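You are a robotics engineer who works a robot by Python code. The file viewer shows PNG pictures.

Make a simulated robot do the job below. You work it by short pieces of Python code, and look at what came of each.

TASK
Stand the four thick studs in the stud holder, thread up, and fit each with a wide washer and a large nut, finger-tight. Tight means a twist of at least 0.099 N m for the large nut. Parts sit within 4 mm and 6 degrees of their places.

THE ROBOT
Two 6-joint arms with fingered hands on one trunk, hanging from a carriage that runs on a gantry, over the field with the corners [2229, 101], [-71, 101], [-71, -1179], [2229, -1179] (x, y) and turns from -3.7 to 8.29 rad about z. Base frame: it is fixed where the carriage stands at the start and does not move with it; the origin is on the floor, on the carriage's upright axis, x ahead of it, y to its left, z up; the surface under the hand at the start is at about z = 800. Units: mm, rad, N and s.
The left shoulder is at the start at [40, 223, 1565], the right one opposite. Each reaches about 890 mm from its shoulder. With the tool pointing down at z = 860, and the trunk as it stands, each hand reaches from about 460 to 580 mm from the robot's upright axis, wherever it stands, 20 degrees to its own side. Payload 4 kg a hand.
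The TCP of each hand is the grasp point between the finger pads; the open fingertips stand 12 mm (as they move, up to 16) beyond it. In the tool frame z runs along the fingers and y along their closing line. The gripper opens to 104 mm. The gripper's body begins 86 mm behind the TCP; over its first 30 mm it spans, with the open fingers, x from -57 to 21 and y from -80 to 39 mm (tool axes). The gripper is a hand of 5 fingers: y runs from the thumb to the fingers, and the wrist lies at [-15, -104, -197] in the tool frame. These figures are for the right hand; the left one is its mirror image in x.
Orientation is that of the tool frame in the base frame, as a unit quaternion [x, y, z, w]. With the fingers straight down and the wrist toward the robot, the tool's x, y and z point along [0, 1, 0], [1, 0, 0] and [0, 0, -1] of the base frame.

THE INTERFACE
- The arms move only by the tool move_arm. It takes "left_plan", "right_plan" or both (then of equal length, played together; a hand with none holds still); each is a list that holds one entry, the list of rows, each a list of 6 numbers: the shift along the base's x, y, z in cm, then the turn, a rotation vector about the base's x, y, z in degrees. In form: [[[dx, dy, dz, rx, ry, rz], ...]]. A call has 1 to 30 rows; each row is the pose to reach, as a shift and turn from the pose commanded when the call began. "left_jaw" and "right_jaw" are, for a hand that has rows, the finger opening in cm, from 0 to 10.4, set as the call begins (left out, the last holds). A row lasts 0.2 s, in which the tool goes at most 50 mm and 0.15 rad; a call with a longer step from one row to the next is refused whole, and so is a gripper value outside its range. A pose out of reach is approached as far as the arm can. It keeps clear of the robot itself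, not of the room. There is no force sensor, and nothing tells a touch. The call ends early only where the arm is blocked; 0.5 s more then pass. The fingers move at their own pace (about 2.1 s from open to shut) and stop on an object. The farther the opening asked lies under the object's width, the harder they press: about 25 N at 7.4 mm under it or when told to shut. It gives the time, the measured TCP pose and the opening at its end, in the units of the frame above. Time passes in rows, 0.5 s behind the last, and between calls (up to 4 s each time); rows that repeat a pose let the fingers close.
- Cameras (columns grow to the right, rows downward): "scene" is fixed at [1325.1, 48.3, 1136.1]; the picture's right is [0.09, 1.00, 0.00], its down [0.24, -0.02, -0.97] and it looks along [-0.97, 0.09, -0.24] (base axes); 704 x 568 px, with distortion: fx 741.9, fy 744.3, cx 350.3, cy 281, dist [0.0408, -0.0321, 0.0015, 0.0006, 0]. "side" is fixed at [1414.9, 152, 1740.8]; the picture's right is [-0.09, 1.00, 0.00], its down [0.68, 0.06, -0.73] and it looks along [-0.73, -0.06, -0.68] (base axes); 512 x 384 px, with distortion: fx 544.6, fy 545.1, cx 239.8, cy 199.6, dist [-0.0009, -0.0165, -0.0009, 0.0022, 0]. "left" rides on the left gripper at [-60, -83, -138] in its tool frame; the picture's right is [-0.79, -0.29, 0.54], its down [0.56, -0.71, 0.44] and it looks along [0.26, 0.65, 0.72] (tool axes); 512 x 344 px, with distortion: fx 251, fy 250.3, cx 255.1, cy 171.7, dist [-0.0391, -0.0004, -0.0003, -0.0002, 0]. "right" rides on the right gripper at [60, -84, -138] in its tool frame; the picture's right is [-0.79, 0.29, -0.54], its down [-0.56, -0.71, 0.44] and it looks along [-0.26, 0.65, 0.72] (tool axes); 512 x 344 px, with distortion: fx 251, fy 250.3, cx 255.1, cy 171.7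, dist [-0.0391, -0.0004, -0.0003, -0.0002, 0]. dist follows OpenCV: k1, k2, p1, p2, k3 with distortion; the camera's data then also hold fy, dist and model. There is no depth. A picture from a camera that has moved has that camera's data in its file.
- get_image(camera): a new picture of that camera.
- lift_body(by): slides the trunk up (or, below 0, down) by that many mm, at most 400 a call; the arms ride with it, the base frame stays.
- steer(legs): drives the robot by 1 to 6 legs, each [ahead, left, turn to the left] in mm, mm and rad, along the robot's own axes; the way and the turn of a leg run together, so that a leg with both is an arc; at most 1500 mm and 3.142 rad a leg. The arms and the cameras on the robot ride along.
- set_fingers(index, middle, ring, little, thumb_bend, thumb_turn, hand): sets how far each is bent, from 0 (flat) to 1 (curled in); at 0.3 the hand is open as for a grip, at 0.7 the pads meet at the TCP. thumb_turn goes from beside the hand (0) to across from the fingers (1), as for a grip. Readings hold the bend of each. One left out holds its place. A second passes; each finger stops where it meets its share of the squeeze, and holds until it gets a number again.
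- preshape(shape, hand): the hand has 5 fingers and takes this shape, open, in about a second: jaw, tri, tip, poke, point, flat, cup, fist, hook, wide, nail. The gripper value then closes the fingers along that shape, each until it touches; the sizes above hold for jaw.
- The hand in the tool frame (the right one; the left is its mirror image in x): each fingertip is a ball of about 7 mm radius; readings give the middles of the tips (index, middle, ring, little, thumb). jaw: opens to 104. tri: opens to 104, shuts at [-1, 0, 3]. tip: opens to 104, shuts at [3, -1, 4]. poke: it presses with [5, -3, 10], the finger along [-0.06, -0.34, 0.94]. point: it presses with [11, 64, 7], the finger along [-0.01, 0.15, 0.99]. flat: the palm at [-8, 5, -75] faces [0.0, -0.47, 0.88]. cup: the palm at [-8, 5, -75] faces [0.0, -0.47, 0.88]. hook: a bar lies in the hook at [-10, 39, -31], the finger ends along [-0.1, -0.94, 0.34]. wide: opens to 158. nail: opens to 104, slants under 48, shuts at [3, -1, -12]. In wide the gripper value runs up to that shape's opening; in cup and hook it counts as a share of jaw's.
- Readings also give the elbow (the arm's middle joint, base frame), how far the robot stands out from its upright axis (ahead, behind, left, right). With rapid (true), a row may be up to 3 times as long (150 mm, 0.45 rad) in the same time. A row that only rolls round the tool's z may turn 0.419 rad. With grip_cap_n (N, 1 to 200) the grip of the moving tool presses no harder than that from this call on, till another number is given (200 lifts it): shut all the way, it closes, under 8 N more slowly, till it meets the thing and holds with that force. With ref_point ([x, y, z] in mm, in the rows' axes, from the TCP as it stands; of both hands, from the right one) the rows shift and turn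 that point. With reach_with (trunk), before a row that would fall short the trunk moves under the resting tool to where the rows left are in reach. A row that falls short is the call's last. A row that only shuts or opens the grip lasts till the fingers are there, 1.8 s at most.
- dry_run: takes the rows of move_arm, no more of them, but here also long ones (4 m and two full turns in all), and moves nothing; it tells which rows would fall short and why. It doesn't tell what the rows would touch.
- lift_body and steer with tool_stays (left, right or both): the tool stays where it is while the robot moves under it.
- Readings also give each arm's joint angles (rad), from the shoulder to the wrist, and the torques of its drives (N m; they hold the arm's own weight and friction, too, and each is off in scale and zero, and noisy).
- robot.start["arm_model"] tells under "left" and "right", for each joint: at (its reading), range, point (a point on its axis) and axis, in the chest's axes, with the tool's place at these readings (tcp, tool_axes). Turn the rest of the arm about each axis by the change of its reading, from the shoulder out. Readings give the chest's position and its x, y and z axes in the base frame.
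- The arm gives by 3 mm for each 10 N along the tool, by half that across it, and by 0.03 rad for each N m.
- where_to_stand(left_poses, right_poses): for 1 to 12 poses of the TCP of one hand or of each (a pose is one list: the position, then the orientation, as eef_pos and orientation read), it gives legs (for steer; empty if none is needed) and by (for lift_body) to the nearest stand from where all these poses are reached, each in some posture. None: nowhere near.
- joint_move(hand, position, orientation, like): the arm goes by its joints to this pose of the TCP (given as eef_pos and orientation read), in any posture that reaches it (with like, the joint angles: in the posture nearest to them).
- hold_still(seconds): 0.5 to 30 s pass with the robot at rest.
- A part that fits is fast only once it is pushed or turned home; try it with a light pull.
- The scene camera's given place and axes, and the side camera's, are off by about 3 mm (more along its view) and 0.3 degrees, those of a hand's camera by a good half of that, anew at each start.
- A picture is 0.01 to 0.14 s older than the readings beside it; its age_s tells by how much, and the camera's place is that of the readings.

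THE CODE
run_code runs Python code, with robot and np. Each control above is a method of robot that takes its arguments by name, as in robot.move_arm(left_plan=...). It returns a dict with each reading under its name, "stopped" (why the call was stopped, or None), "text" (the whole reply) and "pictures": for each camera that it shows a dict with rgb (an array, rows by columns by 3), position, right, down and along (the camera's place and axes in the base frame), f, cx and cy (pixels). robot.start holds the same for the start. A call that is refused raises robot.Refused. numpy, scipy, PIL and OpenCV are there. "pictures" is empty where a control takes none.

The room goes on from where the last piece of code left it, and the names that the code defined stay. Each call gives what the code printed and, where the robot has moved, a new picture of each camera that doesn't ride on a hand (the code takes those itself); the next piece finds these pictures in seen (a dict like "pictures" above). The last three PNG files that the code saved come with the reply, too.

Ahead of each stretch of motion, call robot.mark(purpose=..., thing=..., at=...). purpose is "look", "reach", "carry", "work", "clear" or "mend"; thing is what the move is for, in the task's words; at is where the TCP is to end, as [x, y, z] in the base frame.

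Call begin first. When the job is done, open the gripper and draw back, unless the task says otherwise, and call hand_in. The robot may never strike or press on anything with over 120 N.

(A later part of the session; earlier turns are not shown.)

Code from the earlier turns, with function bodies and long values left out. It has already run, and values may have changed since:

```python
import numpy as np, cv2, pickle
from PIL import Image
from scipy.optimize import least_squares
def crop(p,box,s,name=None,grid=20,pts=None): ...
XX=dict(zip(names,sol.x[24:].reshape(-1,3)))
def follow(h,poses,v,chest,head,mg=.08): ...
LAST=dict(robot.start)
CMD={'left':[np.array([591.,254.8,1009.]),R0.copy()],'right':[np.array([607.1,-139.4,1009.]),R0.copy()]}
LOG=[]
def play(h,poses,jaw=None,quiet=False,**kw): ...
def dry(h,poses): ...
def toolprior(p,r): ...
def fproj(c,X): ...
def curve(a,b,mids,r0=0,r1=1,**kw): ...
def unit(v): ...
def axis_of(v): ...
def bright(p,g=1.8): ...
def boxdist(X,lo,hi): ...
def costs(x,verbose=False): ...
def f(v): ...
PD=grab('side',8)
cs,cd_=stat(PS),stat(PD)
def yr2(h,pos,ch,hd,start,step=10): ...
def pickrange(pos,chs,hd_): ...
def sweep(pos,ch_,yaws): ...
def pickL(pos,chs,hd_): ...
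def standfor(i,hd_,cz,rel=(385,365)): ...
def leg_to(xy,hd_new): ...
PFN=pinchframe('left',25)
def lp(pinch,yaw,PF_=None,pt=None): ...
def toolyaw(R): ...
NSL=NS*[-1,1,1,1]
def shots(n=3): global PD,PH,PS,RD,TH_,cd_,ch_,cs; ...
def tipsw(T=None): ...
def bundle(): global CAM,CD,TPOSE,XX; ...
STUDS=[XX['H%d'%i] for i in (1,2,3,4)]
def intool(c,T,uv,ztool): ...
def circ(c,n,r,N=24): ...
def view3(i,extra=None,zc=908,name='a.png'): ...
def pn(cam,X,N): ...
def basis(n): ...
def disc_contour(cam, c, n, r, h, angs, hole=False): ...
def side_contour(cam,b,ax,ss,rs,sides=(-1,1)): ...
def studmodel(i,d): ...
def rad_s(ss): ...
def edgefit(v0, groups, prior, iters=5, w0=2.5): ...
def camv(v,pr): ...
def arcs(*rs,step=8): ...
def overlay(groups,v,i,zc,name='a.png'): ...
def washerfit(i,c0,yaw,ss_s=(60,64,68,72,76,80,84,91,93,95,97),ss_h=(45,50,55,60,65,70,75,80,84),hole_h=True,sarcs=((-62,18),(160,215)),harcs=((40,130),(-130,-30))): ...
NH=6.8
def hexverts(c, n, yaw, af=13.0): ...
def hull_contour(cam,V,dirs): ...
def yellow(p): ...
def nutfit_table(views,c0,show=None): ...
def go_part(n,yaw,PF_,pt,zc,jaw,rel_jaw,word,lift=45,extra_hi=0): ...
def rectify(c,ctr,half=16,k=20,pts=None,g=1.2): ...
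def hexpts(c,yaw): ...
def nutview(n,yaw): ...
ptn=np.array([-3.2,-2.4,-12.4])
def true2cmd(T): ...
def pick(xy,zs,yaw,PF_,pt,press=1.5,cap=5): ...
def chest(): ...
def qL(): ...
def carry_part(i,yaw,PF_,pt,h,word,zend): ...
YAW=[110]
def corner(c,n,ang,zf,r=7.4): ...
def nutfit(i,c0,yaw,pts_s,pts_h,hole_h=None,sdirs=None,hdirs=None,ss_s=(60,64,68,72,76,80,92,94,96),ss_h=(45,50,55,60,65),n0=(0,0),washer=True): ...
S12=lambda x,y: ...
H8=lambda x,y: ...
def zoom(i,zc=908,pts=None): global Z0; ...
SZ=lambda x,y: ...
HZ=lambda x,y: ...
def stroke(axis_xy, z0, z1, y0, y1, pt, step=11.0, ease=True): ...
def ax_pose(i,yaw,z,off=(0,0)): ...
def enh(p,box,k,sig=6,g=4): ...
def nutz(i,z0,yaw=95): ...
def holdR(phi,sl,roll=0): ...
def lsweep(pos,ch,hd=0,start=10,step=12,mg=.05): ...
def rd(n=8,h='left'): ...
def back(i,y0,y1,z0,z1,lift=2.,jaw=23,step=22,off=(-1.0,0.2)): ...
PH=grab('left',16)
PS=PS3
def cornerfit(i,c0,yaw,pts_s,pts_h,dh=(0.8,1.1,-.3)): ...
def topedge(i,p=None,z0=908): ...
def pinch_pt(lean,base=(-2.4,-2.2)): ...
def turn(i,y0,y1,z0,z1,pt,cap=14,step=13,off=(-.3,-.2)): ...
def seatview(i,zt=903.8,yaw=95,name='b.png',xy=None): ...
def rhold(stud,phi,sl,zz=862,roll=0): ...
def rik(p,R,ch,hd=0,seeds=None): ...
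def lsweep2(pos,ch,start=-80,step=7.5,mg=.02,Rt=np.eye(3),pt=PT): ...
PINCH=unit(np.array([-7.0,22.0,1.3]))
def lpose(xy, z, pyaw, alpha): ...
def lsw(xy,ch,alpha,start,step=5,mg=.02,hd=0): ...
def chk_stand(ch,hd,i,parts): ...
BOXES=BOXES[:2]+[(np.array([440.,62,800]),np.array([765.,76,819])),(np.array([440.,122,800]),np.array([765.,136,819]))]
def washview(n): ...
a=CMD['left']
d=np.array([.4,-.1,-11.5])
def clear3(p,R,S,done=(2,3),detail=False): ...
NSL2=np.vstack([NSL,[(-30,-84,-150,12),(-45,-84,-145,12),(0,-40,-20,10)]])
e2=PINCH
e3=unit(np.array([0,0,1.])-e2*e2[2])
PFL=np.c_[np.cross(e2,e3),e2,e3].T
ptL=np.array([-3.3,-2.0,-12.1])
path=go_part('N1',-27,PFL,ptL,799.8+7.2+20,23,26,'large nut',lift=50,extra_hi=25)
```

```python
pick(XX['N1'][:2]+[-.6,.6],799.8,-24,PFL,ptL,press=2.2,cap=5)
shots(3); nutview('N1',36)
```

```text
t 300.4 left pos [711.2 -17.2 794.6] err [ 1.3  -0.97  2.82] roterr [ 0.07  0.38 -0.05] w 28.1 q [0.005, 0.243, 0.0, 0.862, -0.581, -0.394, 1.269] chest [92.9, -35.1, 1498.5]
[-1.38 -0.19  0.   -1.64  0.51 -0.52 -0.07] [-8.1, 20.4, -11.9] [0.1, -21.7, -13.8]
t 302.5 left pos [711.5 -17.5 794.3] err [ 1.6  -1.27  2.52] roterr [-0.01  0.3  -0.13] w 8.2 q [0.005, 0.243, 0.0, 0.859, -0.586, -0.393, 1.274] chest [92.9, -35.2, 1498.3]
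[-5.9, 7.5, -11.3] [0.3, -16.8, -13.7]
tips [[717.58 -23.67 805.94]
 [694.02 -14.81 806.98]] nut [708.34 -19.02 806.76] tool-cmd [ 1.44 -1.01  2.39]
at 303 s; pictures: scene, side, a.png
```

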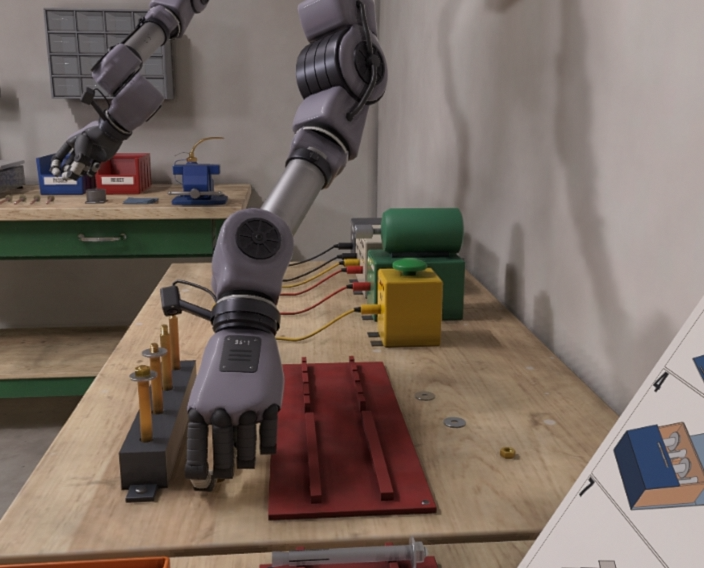

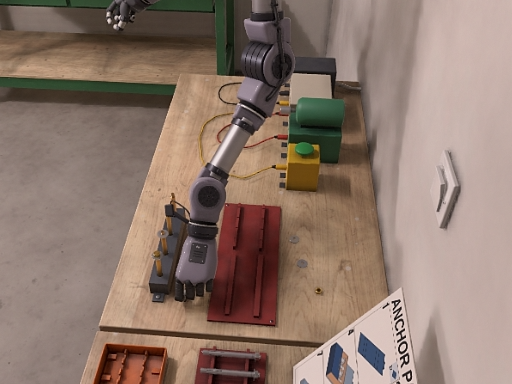

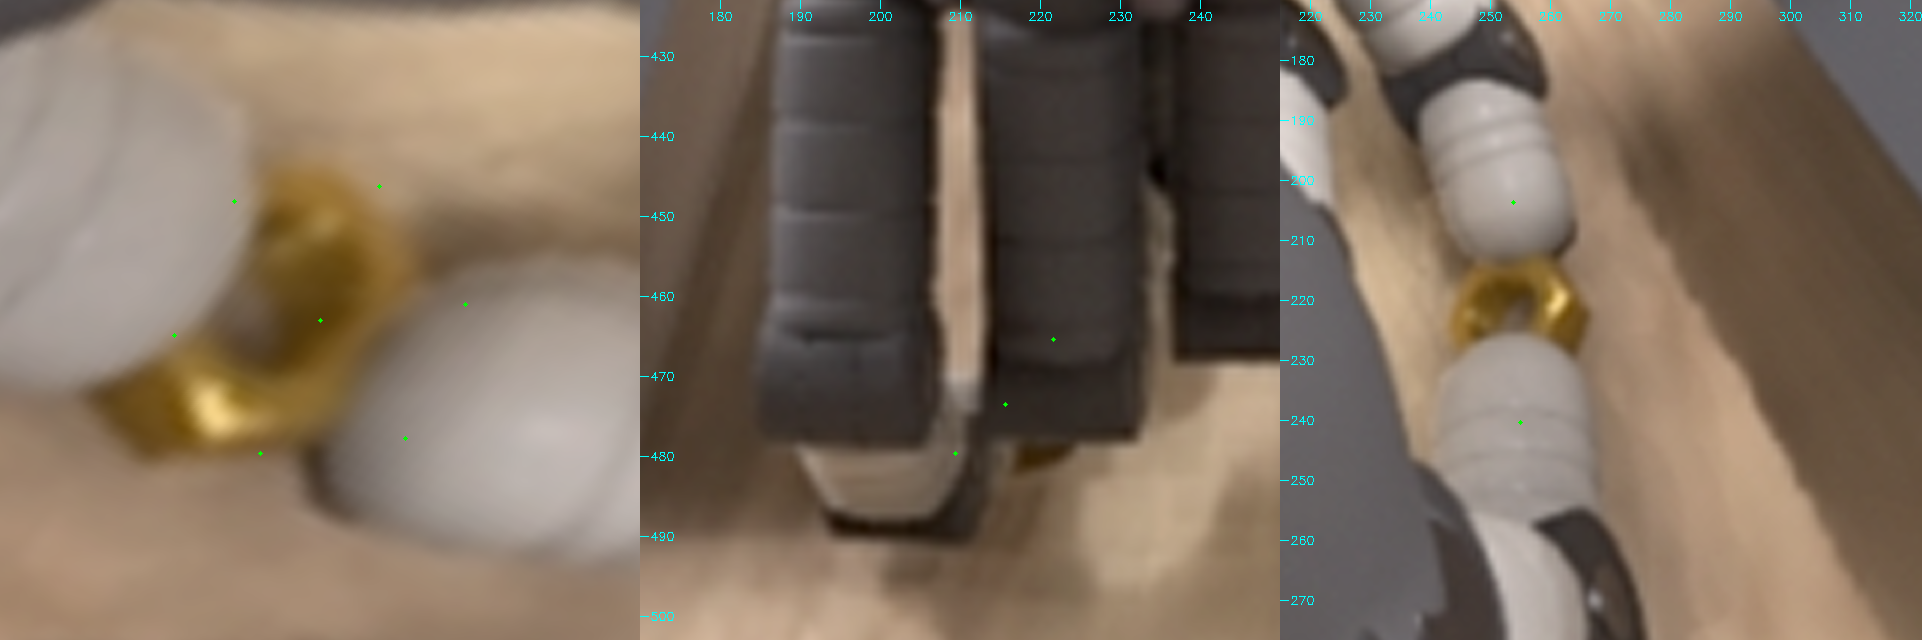

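```python
nt=intool(ch_,TH_,(253.2,221.3),-12.3); print(nt)
def nut_path(i,nt,ztop=917.8,pyaw=93,done=(2,3),hi=150):
    a=CMD['left']; g=lp(np.r_[STUDS[i][:2]+[-1.2,0],ztop],pyaw,PFL,nt); a2=(a[0]+[0,0,16],a[1])
    dirv=unit((g[0]-a[0])*[1,1,0]); L=np.linalg.norm((g[0]-a[0])[:2])
    path=[(a[0]+[0,0,8],a[1]),a2]+curve(a2,g,[a[0]+[0,0,hi*.6],a[0]+[0,0,hi],g[0]-dirv*min(100,L*.6)+[0,0,22],g[0]-dirv*12+[0,0,10]],.15,.97,step=35,astep=.125)
    S=np.vstack([NSL2,[np.r_[nt+[0,0,3],7]]]); print(len(path),[round(clear3(p,R,S,done)) for p,R in path],dry('left',path).split('\n')[0])
    W=follow('left',path,qL(),*chest(),0.0); print(None if W is None else (W[:,4].min(),W[:,5].max()))
    return path
path=nut_path(2,nt)
```

```text
[ -1.86  -4.13 -12.3 ]
23 [14, 20, 28, 38, 40, 38, 38, 38, 34, 32, 30, 28, 27, 26, 26, 27, 27, 27, 22, 18, 11, 6, 2] every row is in reach
(np.float64(-1.930296545131885), np.float64(2.721448863120831))
at 303 s; pictures: scene, side
```

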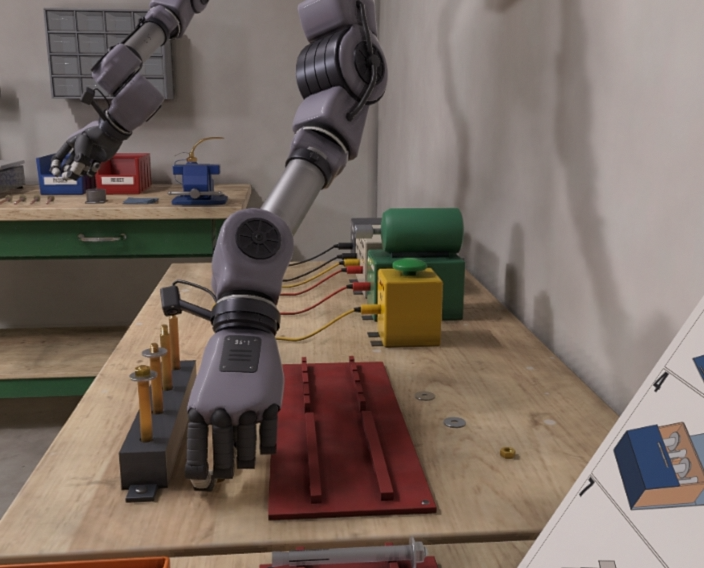

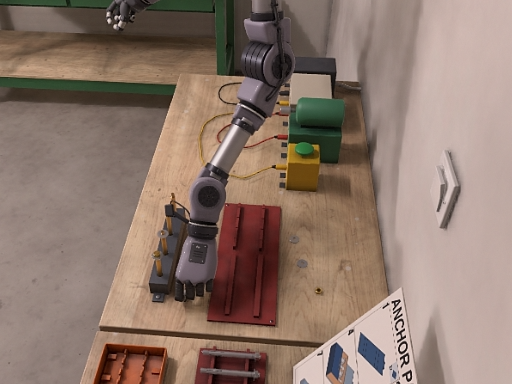

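```python
robot.mark(purpose='carry',thing='large nut',at=(path[-1][0]-[0,0,6]).tolist())
play('left',path); YAW[0]=toolyaw(CMD['left'][1]); print(LAST['left_fingertips'][0],LAST['left_fingertips'][4])
shots(6); zoom(2,910); print(TH_[0]+TH_[1]@nt)
```

```text
t 307.6 left pos [630.9 -77.7 905.5] err [ 1.39 -1.   -0.21] roterr [ 0.18 -0.25  0.1 ] w 4.8 q [0.408, 0.037, 0.0, 0.88, -0.262, -1.925, 2.723] chest [92.9, -35.3, 1498.3]
[-6.4, 7.0, -11.1] [-0.2, -15.2, -14.5]
[633.69 -80.78 917.83]
at 308 s; pictures: scene, side, a.png
```

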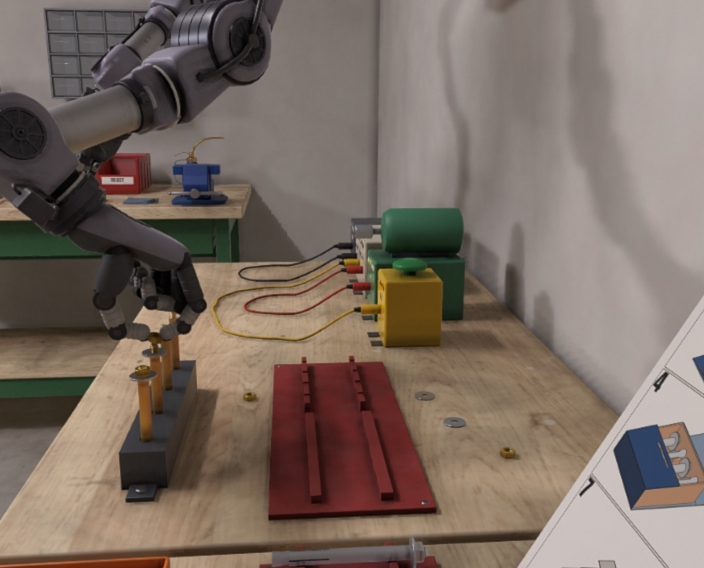

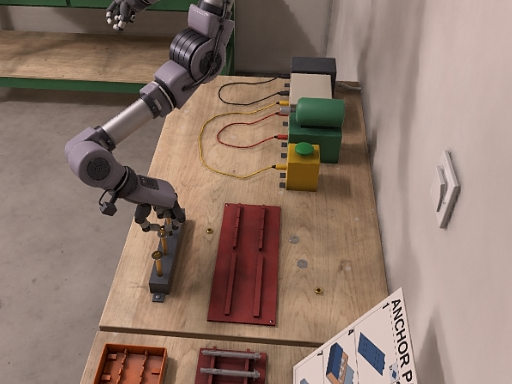

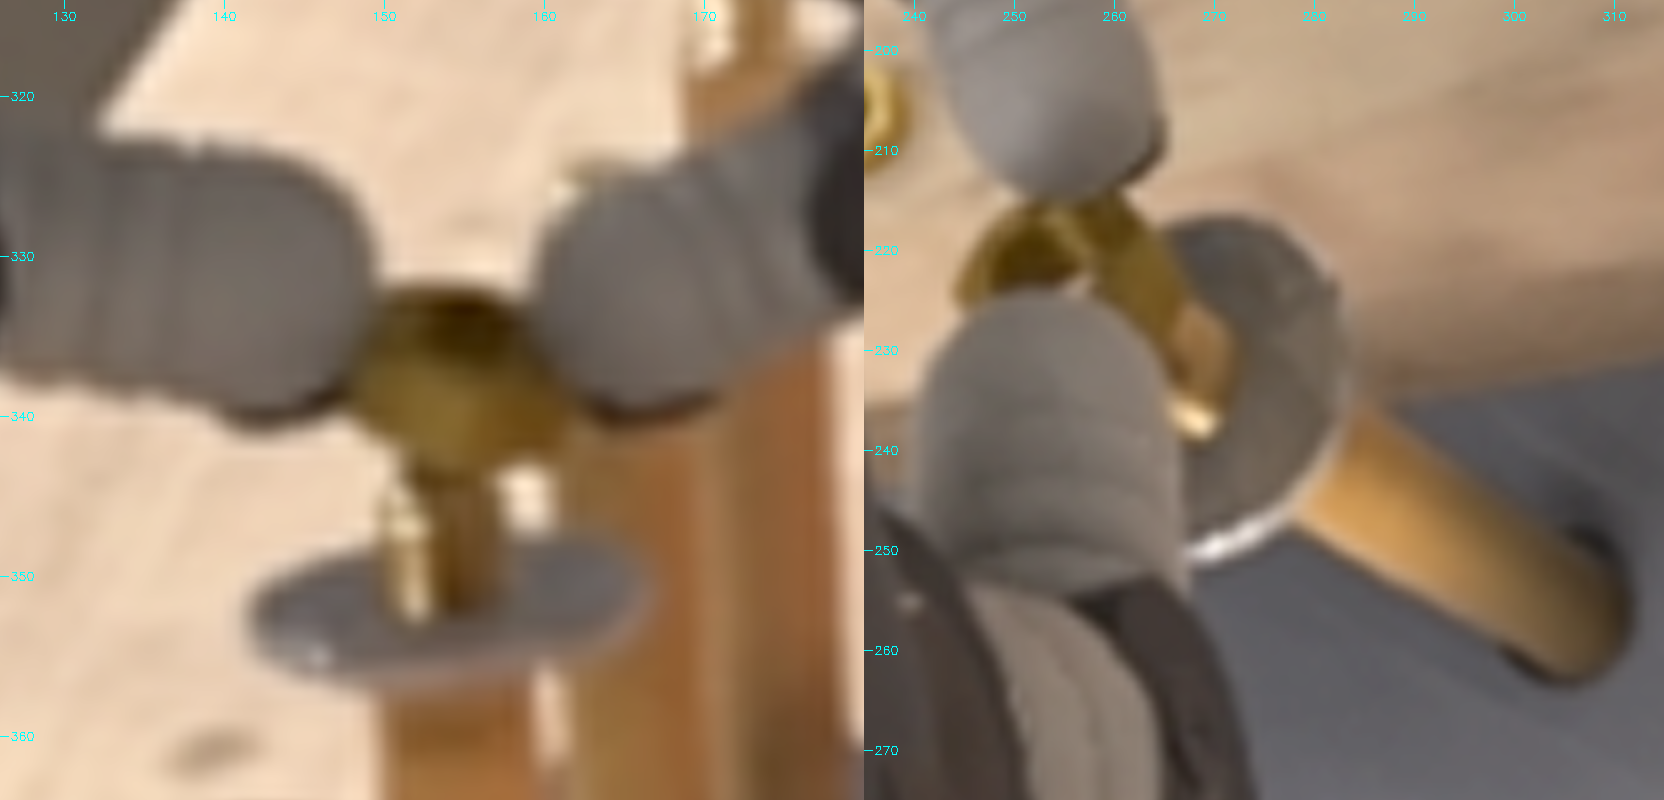

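```python
shots(12)
Image.fromarray(np.hstack([crop(bright(PS,1.7),(140,324,170,354),28,None,5),crop(bright(PH,1.7),(240,206,276,242),23.34,None,5)[:840]])).save('a.png')
u=fproj(cd_,[634,-80,910])[0].astype(int); crop(bright(PD,1.4),(u[0]-15,u[1]-15,u[0]+15,u[1]+15),24,'b.png',5);
```

```text
at 308 s; pictures: a.png, b.png
```

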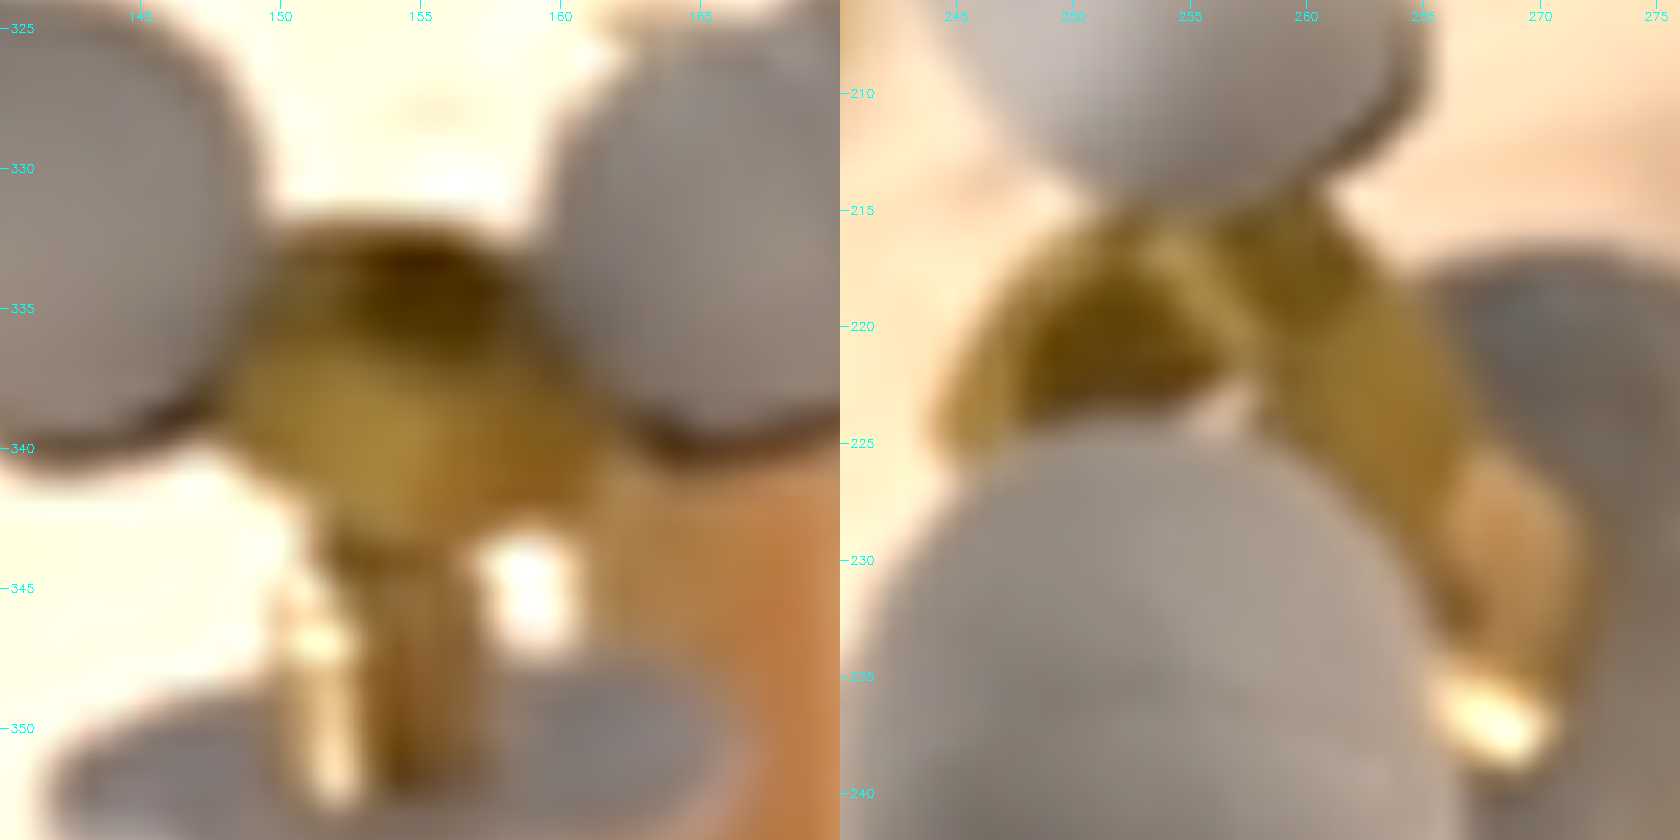

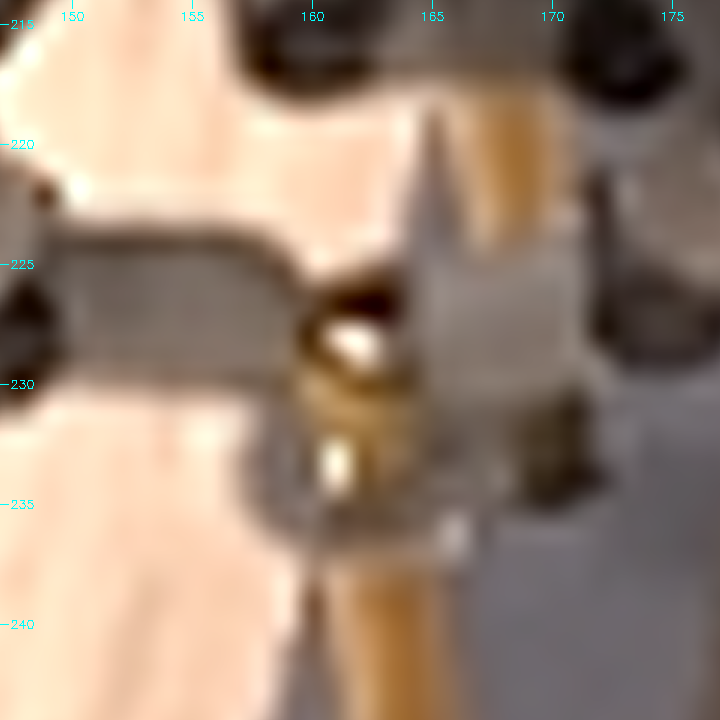

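```python
ps_=[(-90,.7,(155.3,338.2)),(-90,6.1,(154.7,343.4)),(-150,6.1,(147.8,340.0)),(-30,6.1,(161,342.0)),(None,0,(155.2,334.3))]
ph_=[(90,.7,(244,224.5)),(-30,6.1,(260.7,214.3)),(-90,6.1,(266.7,226.5))]
v=cornerfit(2,np.array([635.,-80.,915]),93,ps_,ph_,dh=(.9,-.2,-.3))
c,n,y,top,Tt=nutfit(2,v[6:9],v[11]*100,ps_,ph_,sdirs=[-100,-90,-75,60,120,135,150],hdirs=[-25,-10,5,175,190,205],ss_s=(68,72,76,80,94,96),n0=v[9:11]); print(c,Tt[0])
```

```text
c [632.45 -79.17 915.2 ] tilt [13.37  4.72] yaw 94.51833634664821 res [-0.9  0.4 -0.3 -0.   0.   1.2  0.7 -0.6 -0.2 -0.5 -1.4 -0.6  0.9  2.2  0.4 -2.1]
hand d [ 1.23  0.45  0.1   0.02 -0.02  0.  ] stud top [633.59 -81.01 906.  ] nut bottom-top [-1.38  1.19  2.29] tilt [5.47 9.17] yaw 97.96291042055583 top in tool [-0.44 -2.06 -9.25]
[632.86 -78.73 914.97] [631.73 -76.42 905.84]
at 308 s; pictures: a.png
```

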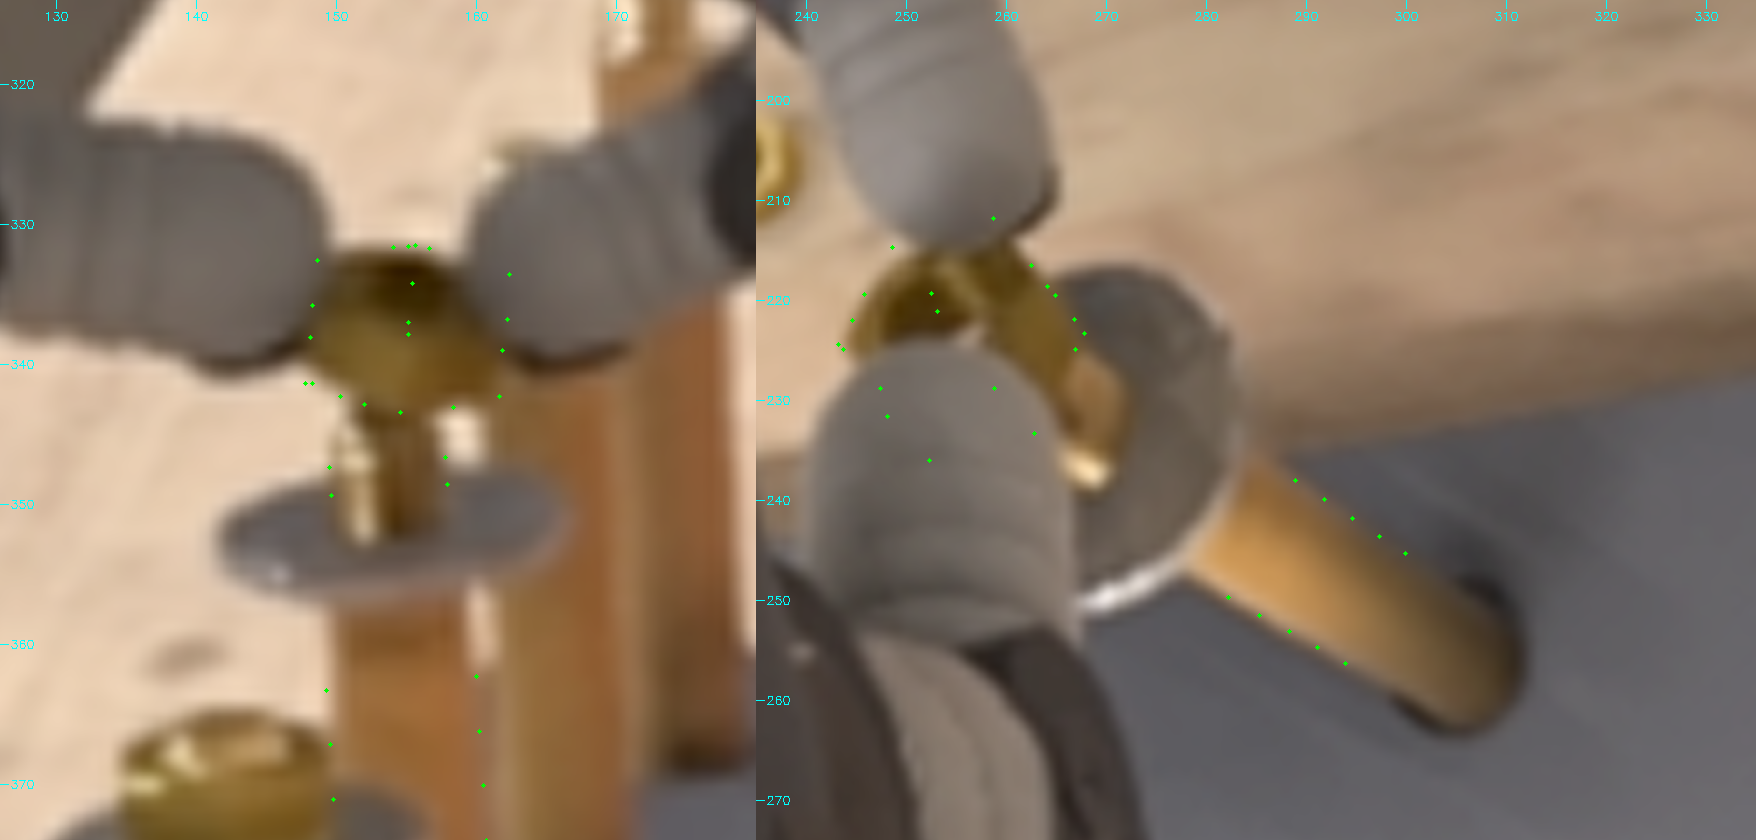

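```python
def sdist_hull(cam,V,U):
    u=fproj(cam,V); h=cv2.convexHull(u.astype(np.float32),returnPoints=False).ravel(); H=u[h]; c0=u.mean(0)
    E=np.roll(H,-1,0)-H; Nn=unit(np.c_[E[:,1],-E[:,0]]); Nn*=np.sign(((H-c0)*Nn).sum(1))[:,None]
    return np.array([((q-H)*Nn).sum(1).max() for q in np.array(U,float)])
def ring(c,n,r,N=36):
    e1,e2=basis(n); t=np.linspace(0,2*np.pi,N,endpoint=False); return c+r*(np.cos(t)[:,None]*e1+np.sin(t)[:,None]*e2)
def outfit(i,c0,yaw,Os,Oh,Ts=(),Th=(),Bh=(),dh=(1.1,.3,0),n0=(0,0),name='a.png'):
    pr=toolprior(PH,RD)
    def f(v):
        c,n,y=v[6:9],axis_of(v[9:11]),v[11]*100; cam=camv(v,pr); V=hexverts(c,n,y)
        r=[(v[:3]-dh)/.3,v[3:6]/.1,[(y-yaw)/15],sdist_hull(cs,V,Os)/.3,sdist_hull(cam,V,Oh)/.3]
        if len(Ts): r.append(sdist_hull(cs,ring(c,n,3.8),Ts)/.6)
        if len(Th): r.append(sdist_hull(cam,ring(c,n,3.8),Th)/.6)
        if len(Bh): r.append(sdist_hull(cam,ring(c-n*6.3,n,3.4),Bh)/.6)
        return np.concatenate(r)
    S=[least_squares(f,np.r_[dh,0,0,0,c0,n0[0]+a,n0[1]+b,(yaw+dy)/100]) for a,b in ((0,0),(.25,0),(-.25,0),(0,.25),(0,-.25)) for dy in (-12,12)]
    S.sort(key=lambda s:s.cost)
    for s in S[:3]:
        v=s.x;c,n,y=v[6:9],axis_of(v[9:11]),v[11]*100; print(round(s.cost,1),'top',c,'bottom',c-n*NH,'tilt',np.degrees(np.arcsin(n[:2])),'yaw',round(y,1))
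    v=S[0].x;c,n,y=v[6:9],axis_of(v[9:11]),v[11]*100; cam=camv(v,pr)
    pts=np.vstack([[corner(c,n,y+30+60*k,z) for k in range(6) for z in (.7,3.4,6.1)],ring(c,n,3.8,16)])
    u=fproj(cs,c)[0].astype(int)
    Image.fromarray(np.hstack([crop(bright(PS,1.6),(u[0]-15,u[1]-10,u[0]+15,u[1]+20),28,None,5,pts=fproj(cs,pts)),crop(bright(PH,1.6),(240,206,276,242),23.34,None,5,pts=fproj(cam,pts))[:840]])).save(name)
    return c,n,y
c,n,y=outfit(2,[633,-79,915],93,[(150.2,332.6),(152,331.8),(155,331.8),(158,332.6),(148,340.3),(149.5,341.3),(151,342.2),(153,343.2),(155,343.7),(157.5,343.2),(160,342.7)],
 [(243.9,224.3),(245.7,220),(248,217),(250.5,215),(245,226.3),(261,214.8),(263.7,218),(265.7,221.5),(267.3,224.8),(266,228),(265.6,231)],
 Ts=[(151.7,333.8),(155.5,336.8),(155,332.5)],Th=[(247.5,223),(249,219.3),(252,217.5),(255.5,219.5),(257.6,222)],Bh=[(255,223),(257.2,221.7)])
```

```text
28.5 top [631.99 -78.79 914.58] bottom [631.47 -79.62 907.85] tilt [4.38 7.04] yaw 90.3
28.5 top [631.99 -78.79 914.58] bottom [631.47 -79.62 907.85] tilt [4.38 7.04] yaw 90.3
28.5 top [631.99 -78.79 914.58] bottom [631.47 -79.62 907.85] tilt [4.38 7.04] yaw 90.3
at 308 s; pictures: a.png
```

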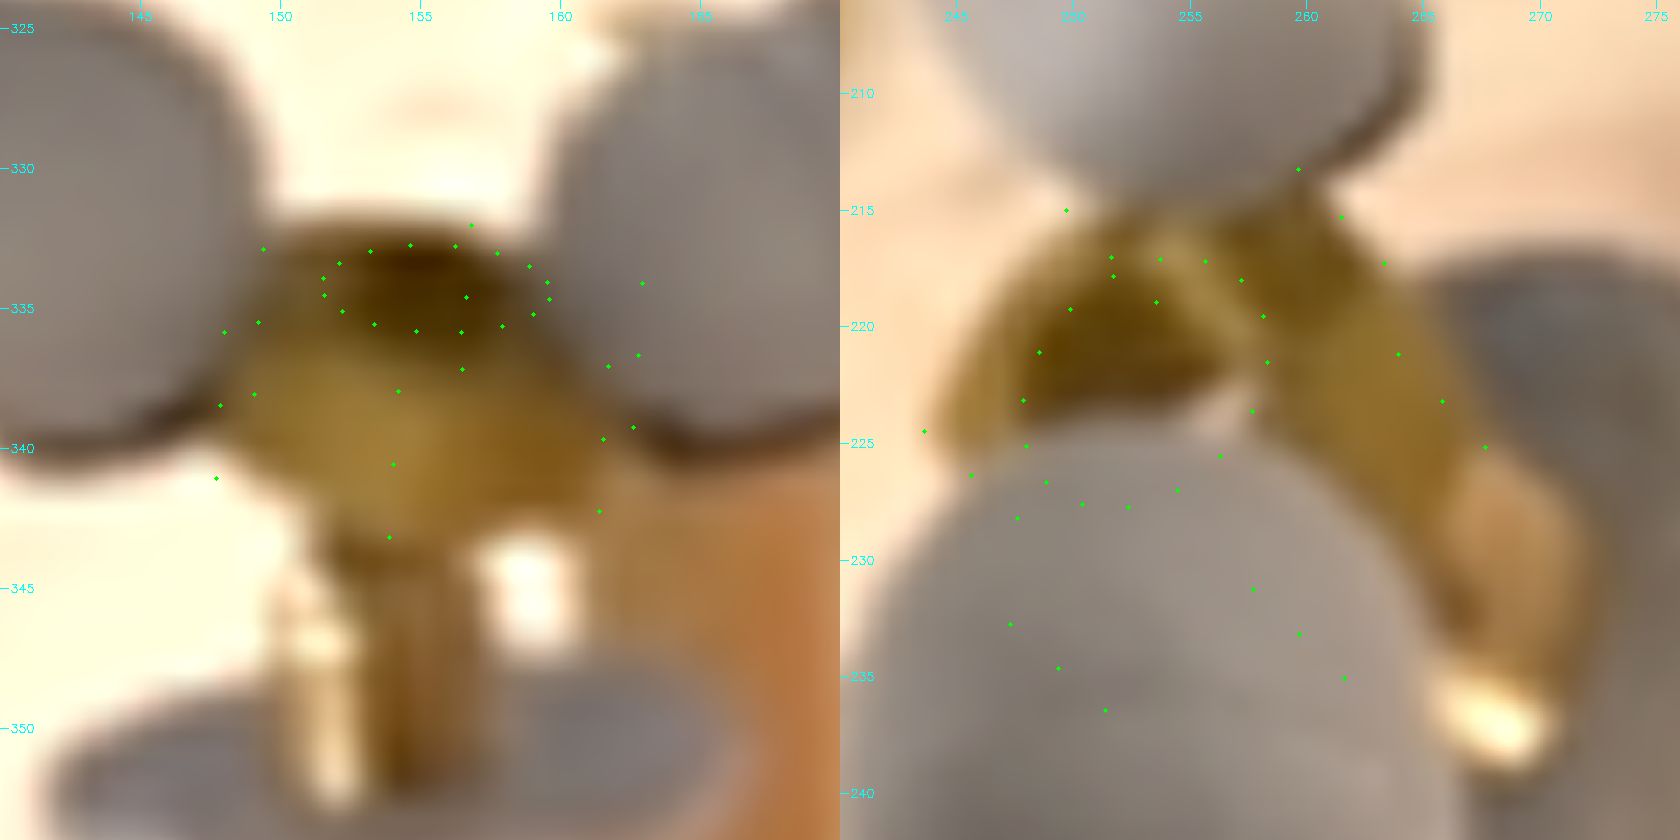

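```python
a=CMD['left']; d=np.array([1.7,-1.5,-1.5]); T0=TH_
play('left',[(a[0]+d*[.7,.7,.3],a[1]),(a[0]+d,a[1])]); shots(10); print(TH_[0]-T0[0]); zoom(2,910)
```

```text
t 308.3 left pos [631.9 -79.  904. ] err [ 0.69 -0.8  -0.21] roterr [ 0.06 -0.27 -0.15] w 4.3 q [0.419, 0.037, 0.0, 0.857, -0.262, -1.913, 2.723] chest [92.9, -35.2, 1498.3]
[ 1.8  -1.34 -1.38]
at 308 s; pictures: scene, side, a.png
```

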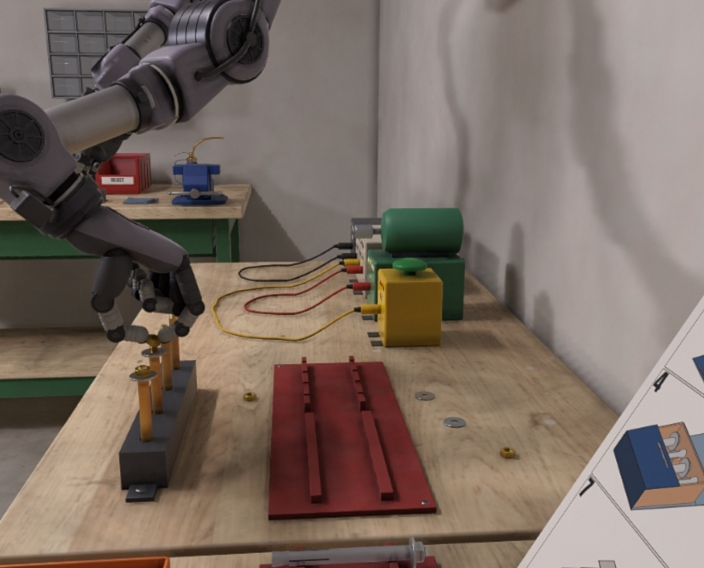

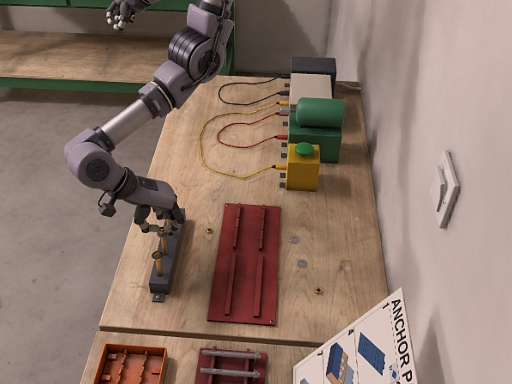

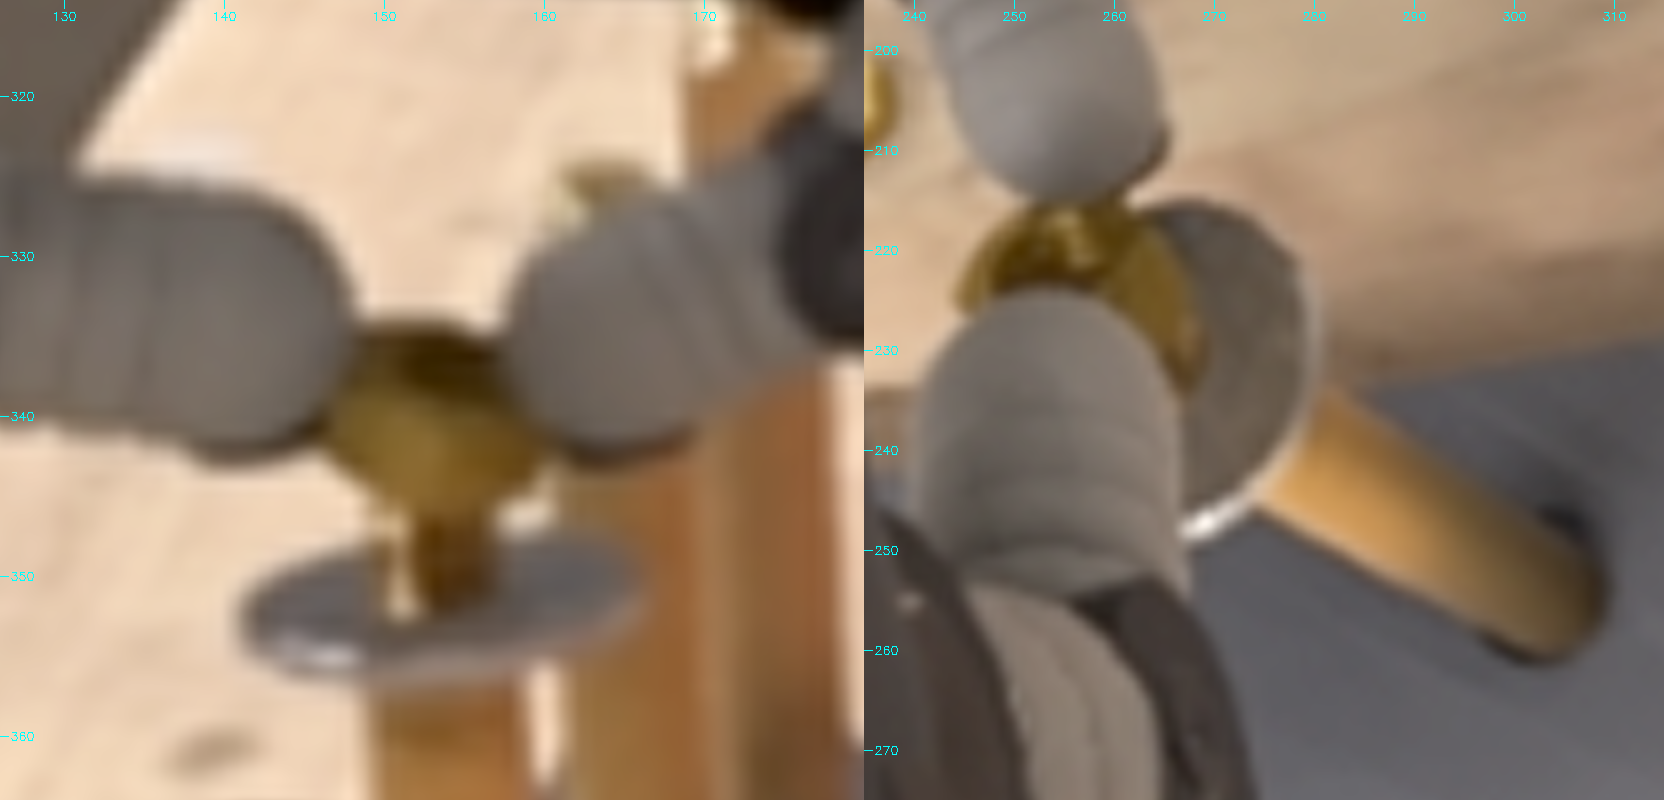

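```python
a=CMD['left']; d=np.array([0,.3,-2.8]); T0=TH_
play('left',[(a[0]+d*[1,1,.5],a[1]),(a[0]+d,a[1])]); shots(10); print(TH_[0]-T0[0]); zoom(2,910)
```

```text
t 309.1 left pos [632.9 -77.2 904.8] err [1.69 0.7  3.39] roterr [ 0.06 -0.27  0.1 ] w 4.5 q [0.422, 0.037, 0.0, 0.85, -0.262, -1.908, 2.724] chest [93.1, -35.3, 1498.3]
[ 0.7   0.31 -0.26]
at 309 s; pictures: scene, side, a.png
```

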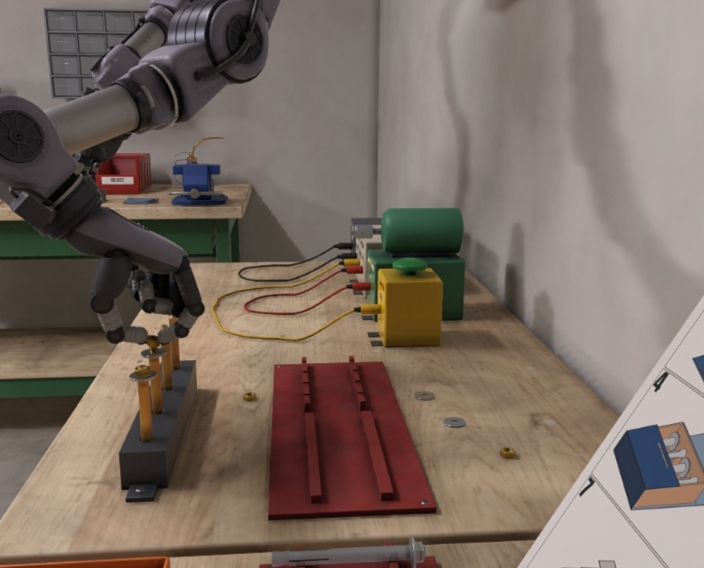

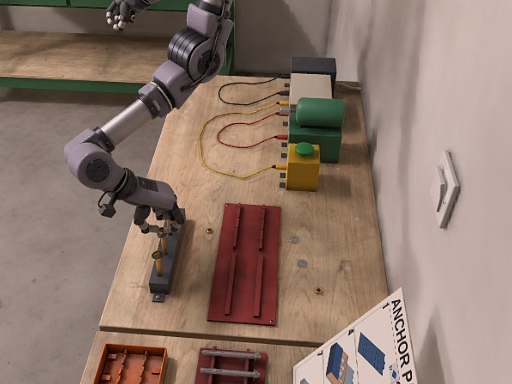

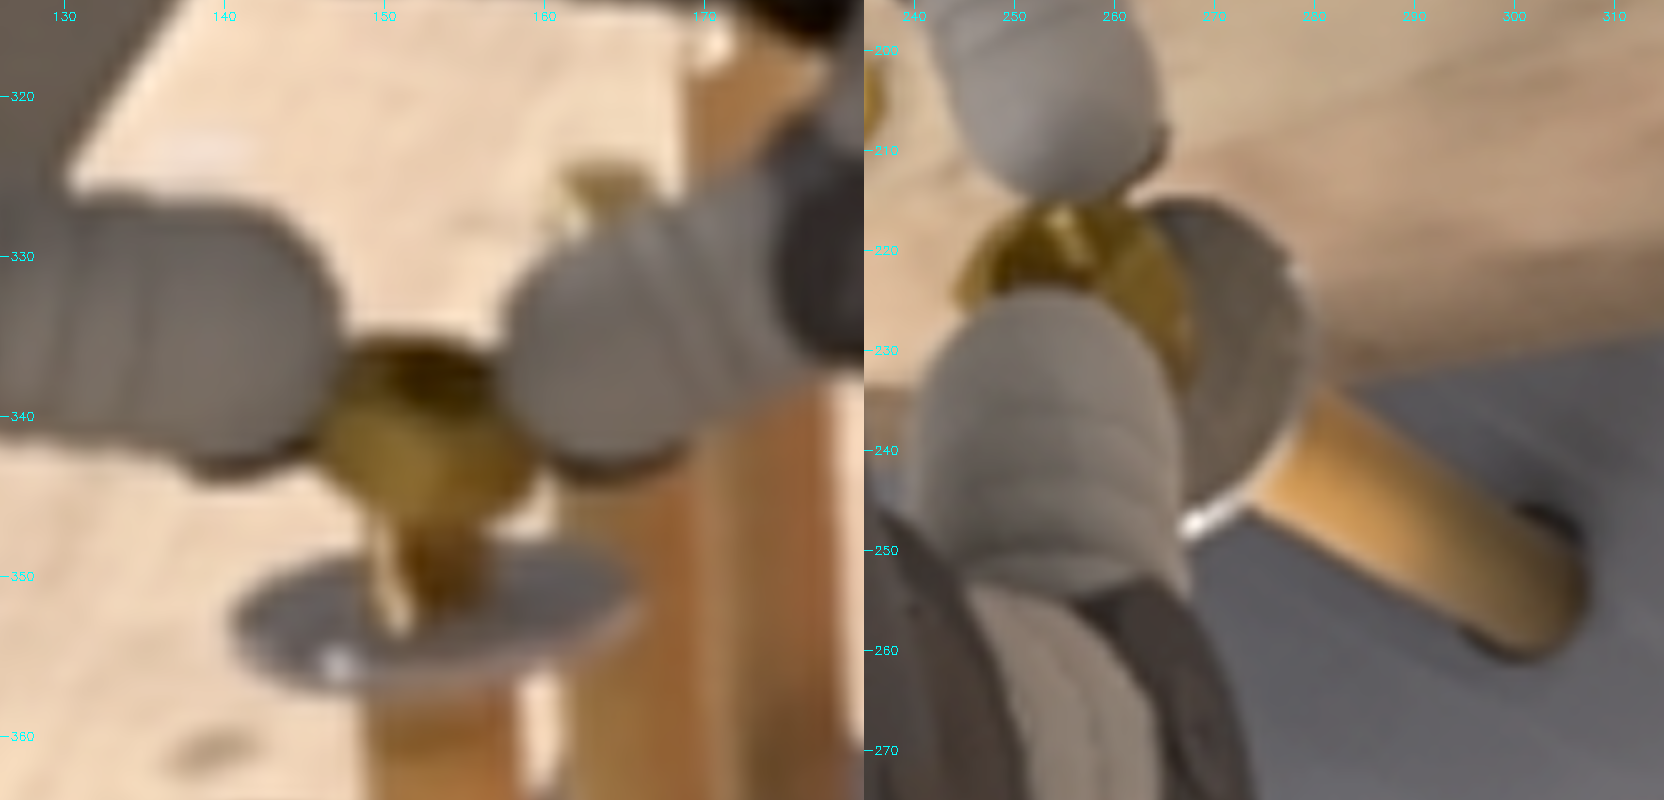

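```python
for l in LOG[-3:]: print(l['left_joint torques'])
shots(14)
Image.fromarray(np.hstack([crop(bright(PS,1.6),(137,328,167,358),28,None,5),crop(bright(PH,1.6),(240,208,282,250),20,None,5)[:840]])).save('b.png')
c,n,y,top,Tt=nutfit(2,[634.3,-80,913],92,[],[],sdirs=[-100,-90,-75,50,65,120,135,150],hdirs=[-25,-10,5,20,175,190,205],ss_s=(68,72,76,80,94,96),n0=(.15,.12)); print(c,top)
```

```text
[13.2, 3.83, -1.04, 5.62, -1.1, -0.81, -0.23]
[13.53, 3.53, -0.96, 5.24, -1.08, -0.69, -0.17]
[11.48, 2.79, -1.22, 5.1, -0.64, -0.42, -0.24]
hand d [ 0.46  0.62 -0.07  0.02 -0.01  0.  ] stud top [633.88 -81.57 906.  ] nut bottom-top [-0.52  1.78 -0.8 ] tilt [ 5.16 -0.12] yaw 91.91912295649855 top in tool [ 0.23 -2.13 -8.08]
[633.98 -79.8  911.97] [633.88 -81.57 906.  ]
at 309 s; pictures: b.png, a.png
```

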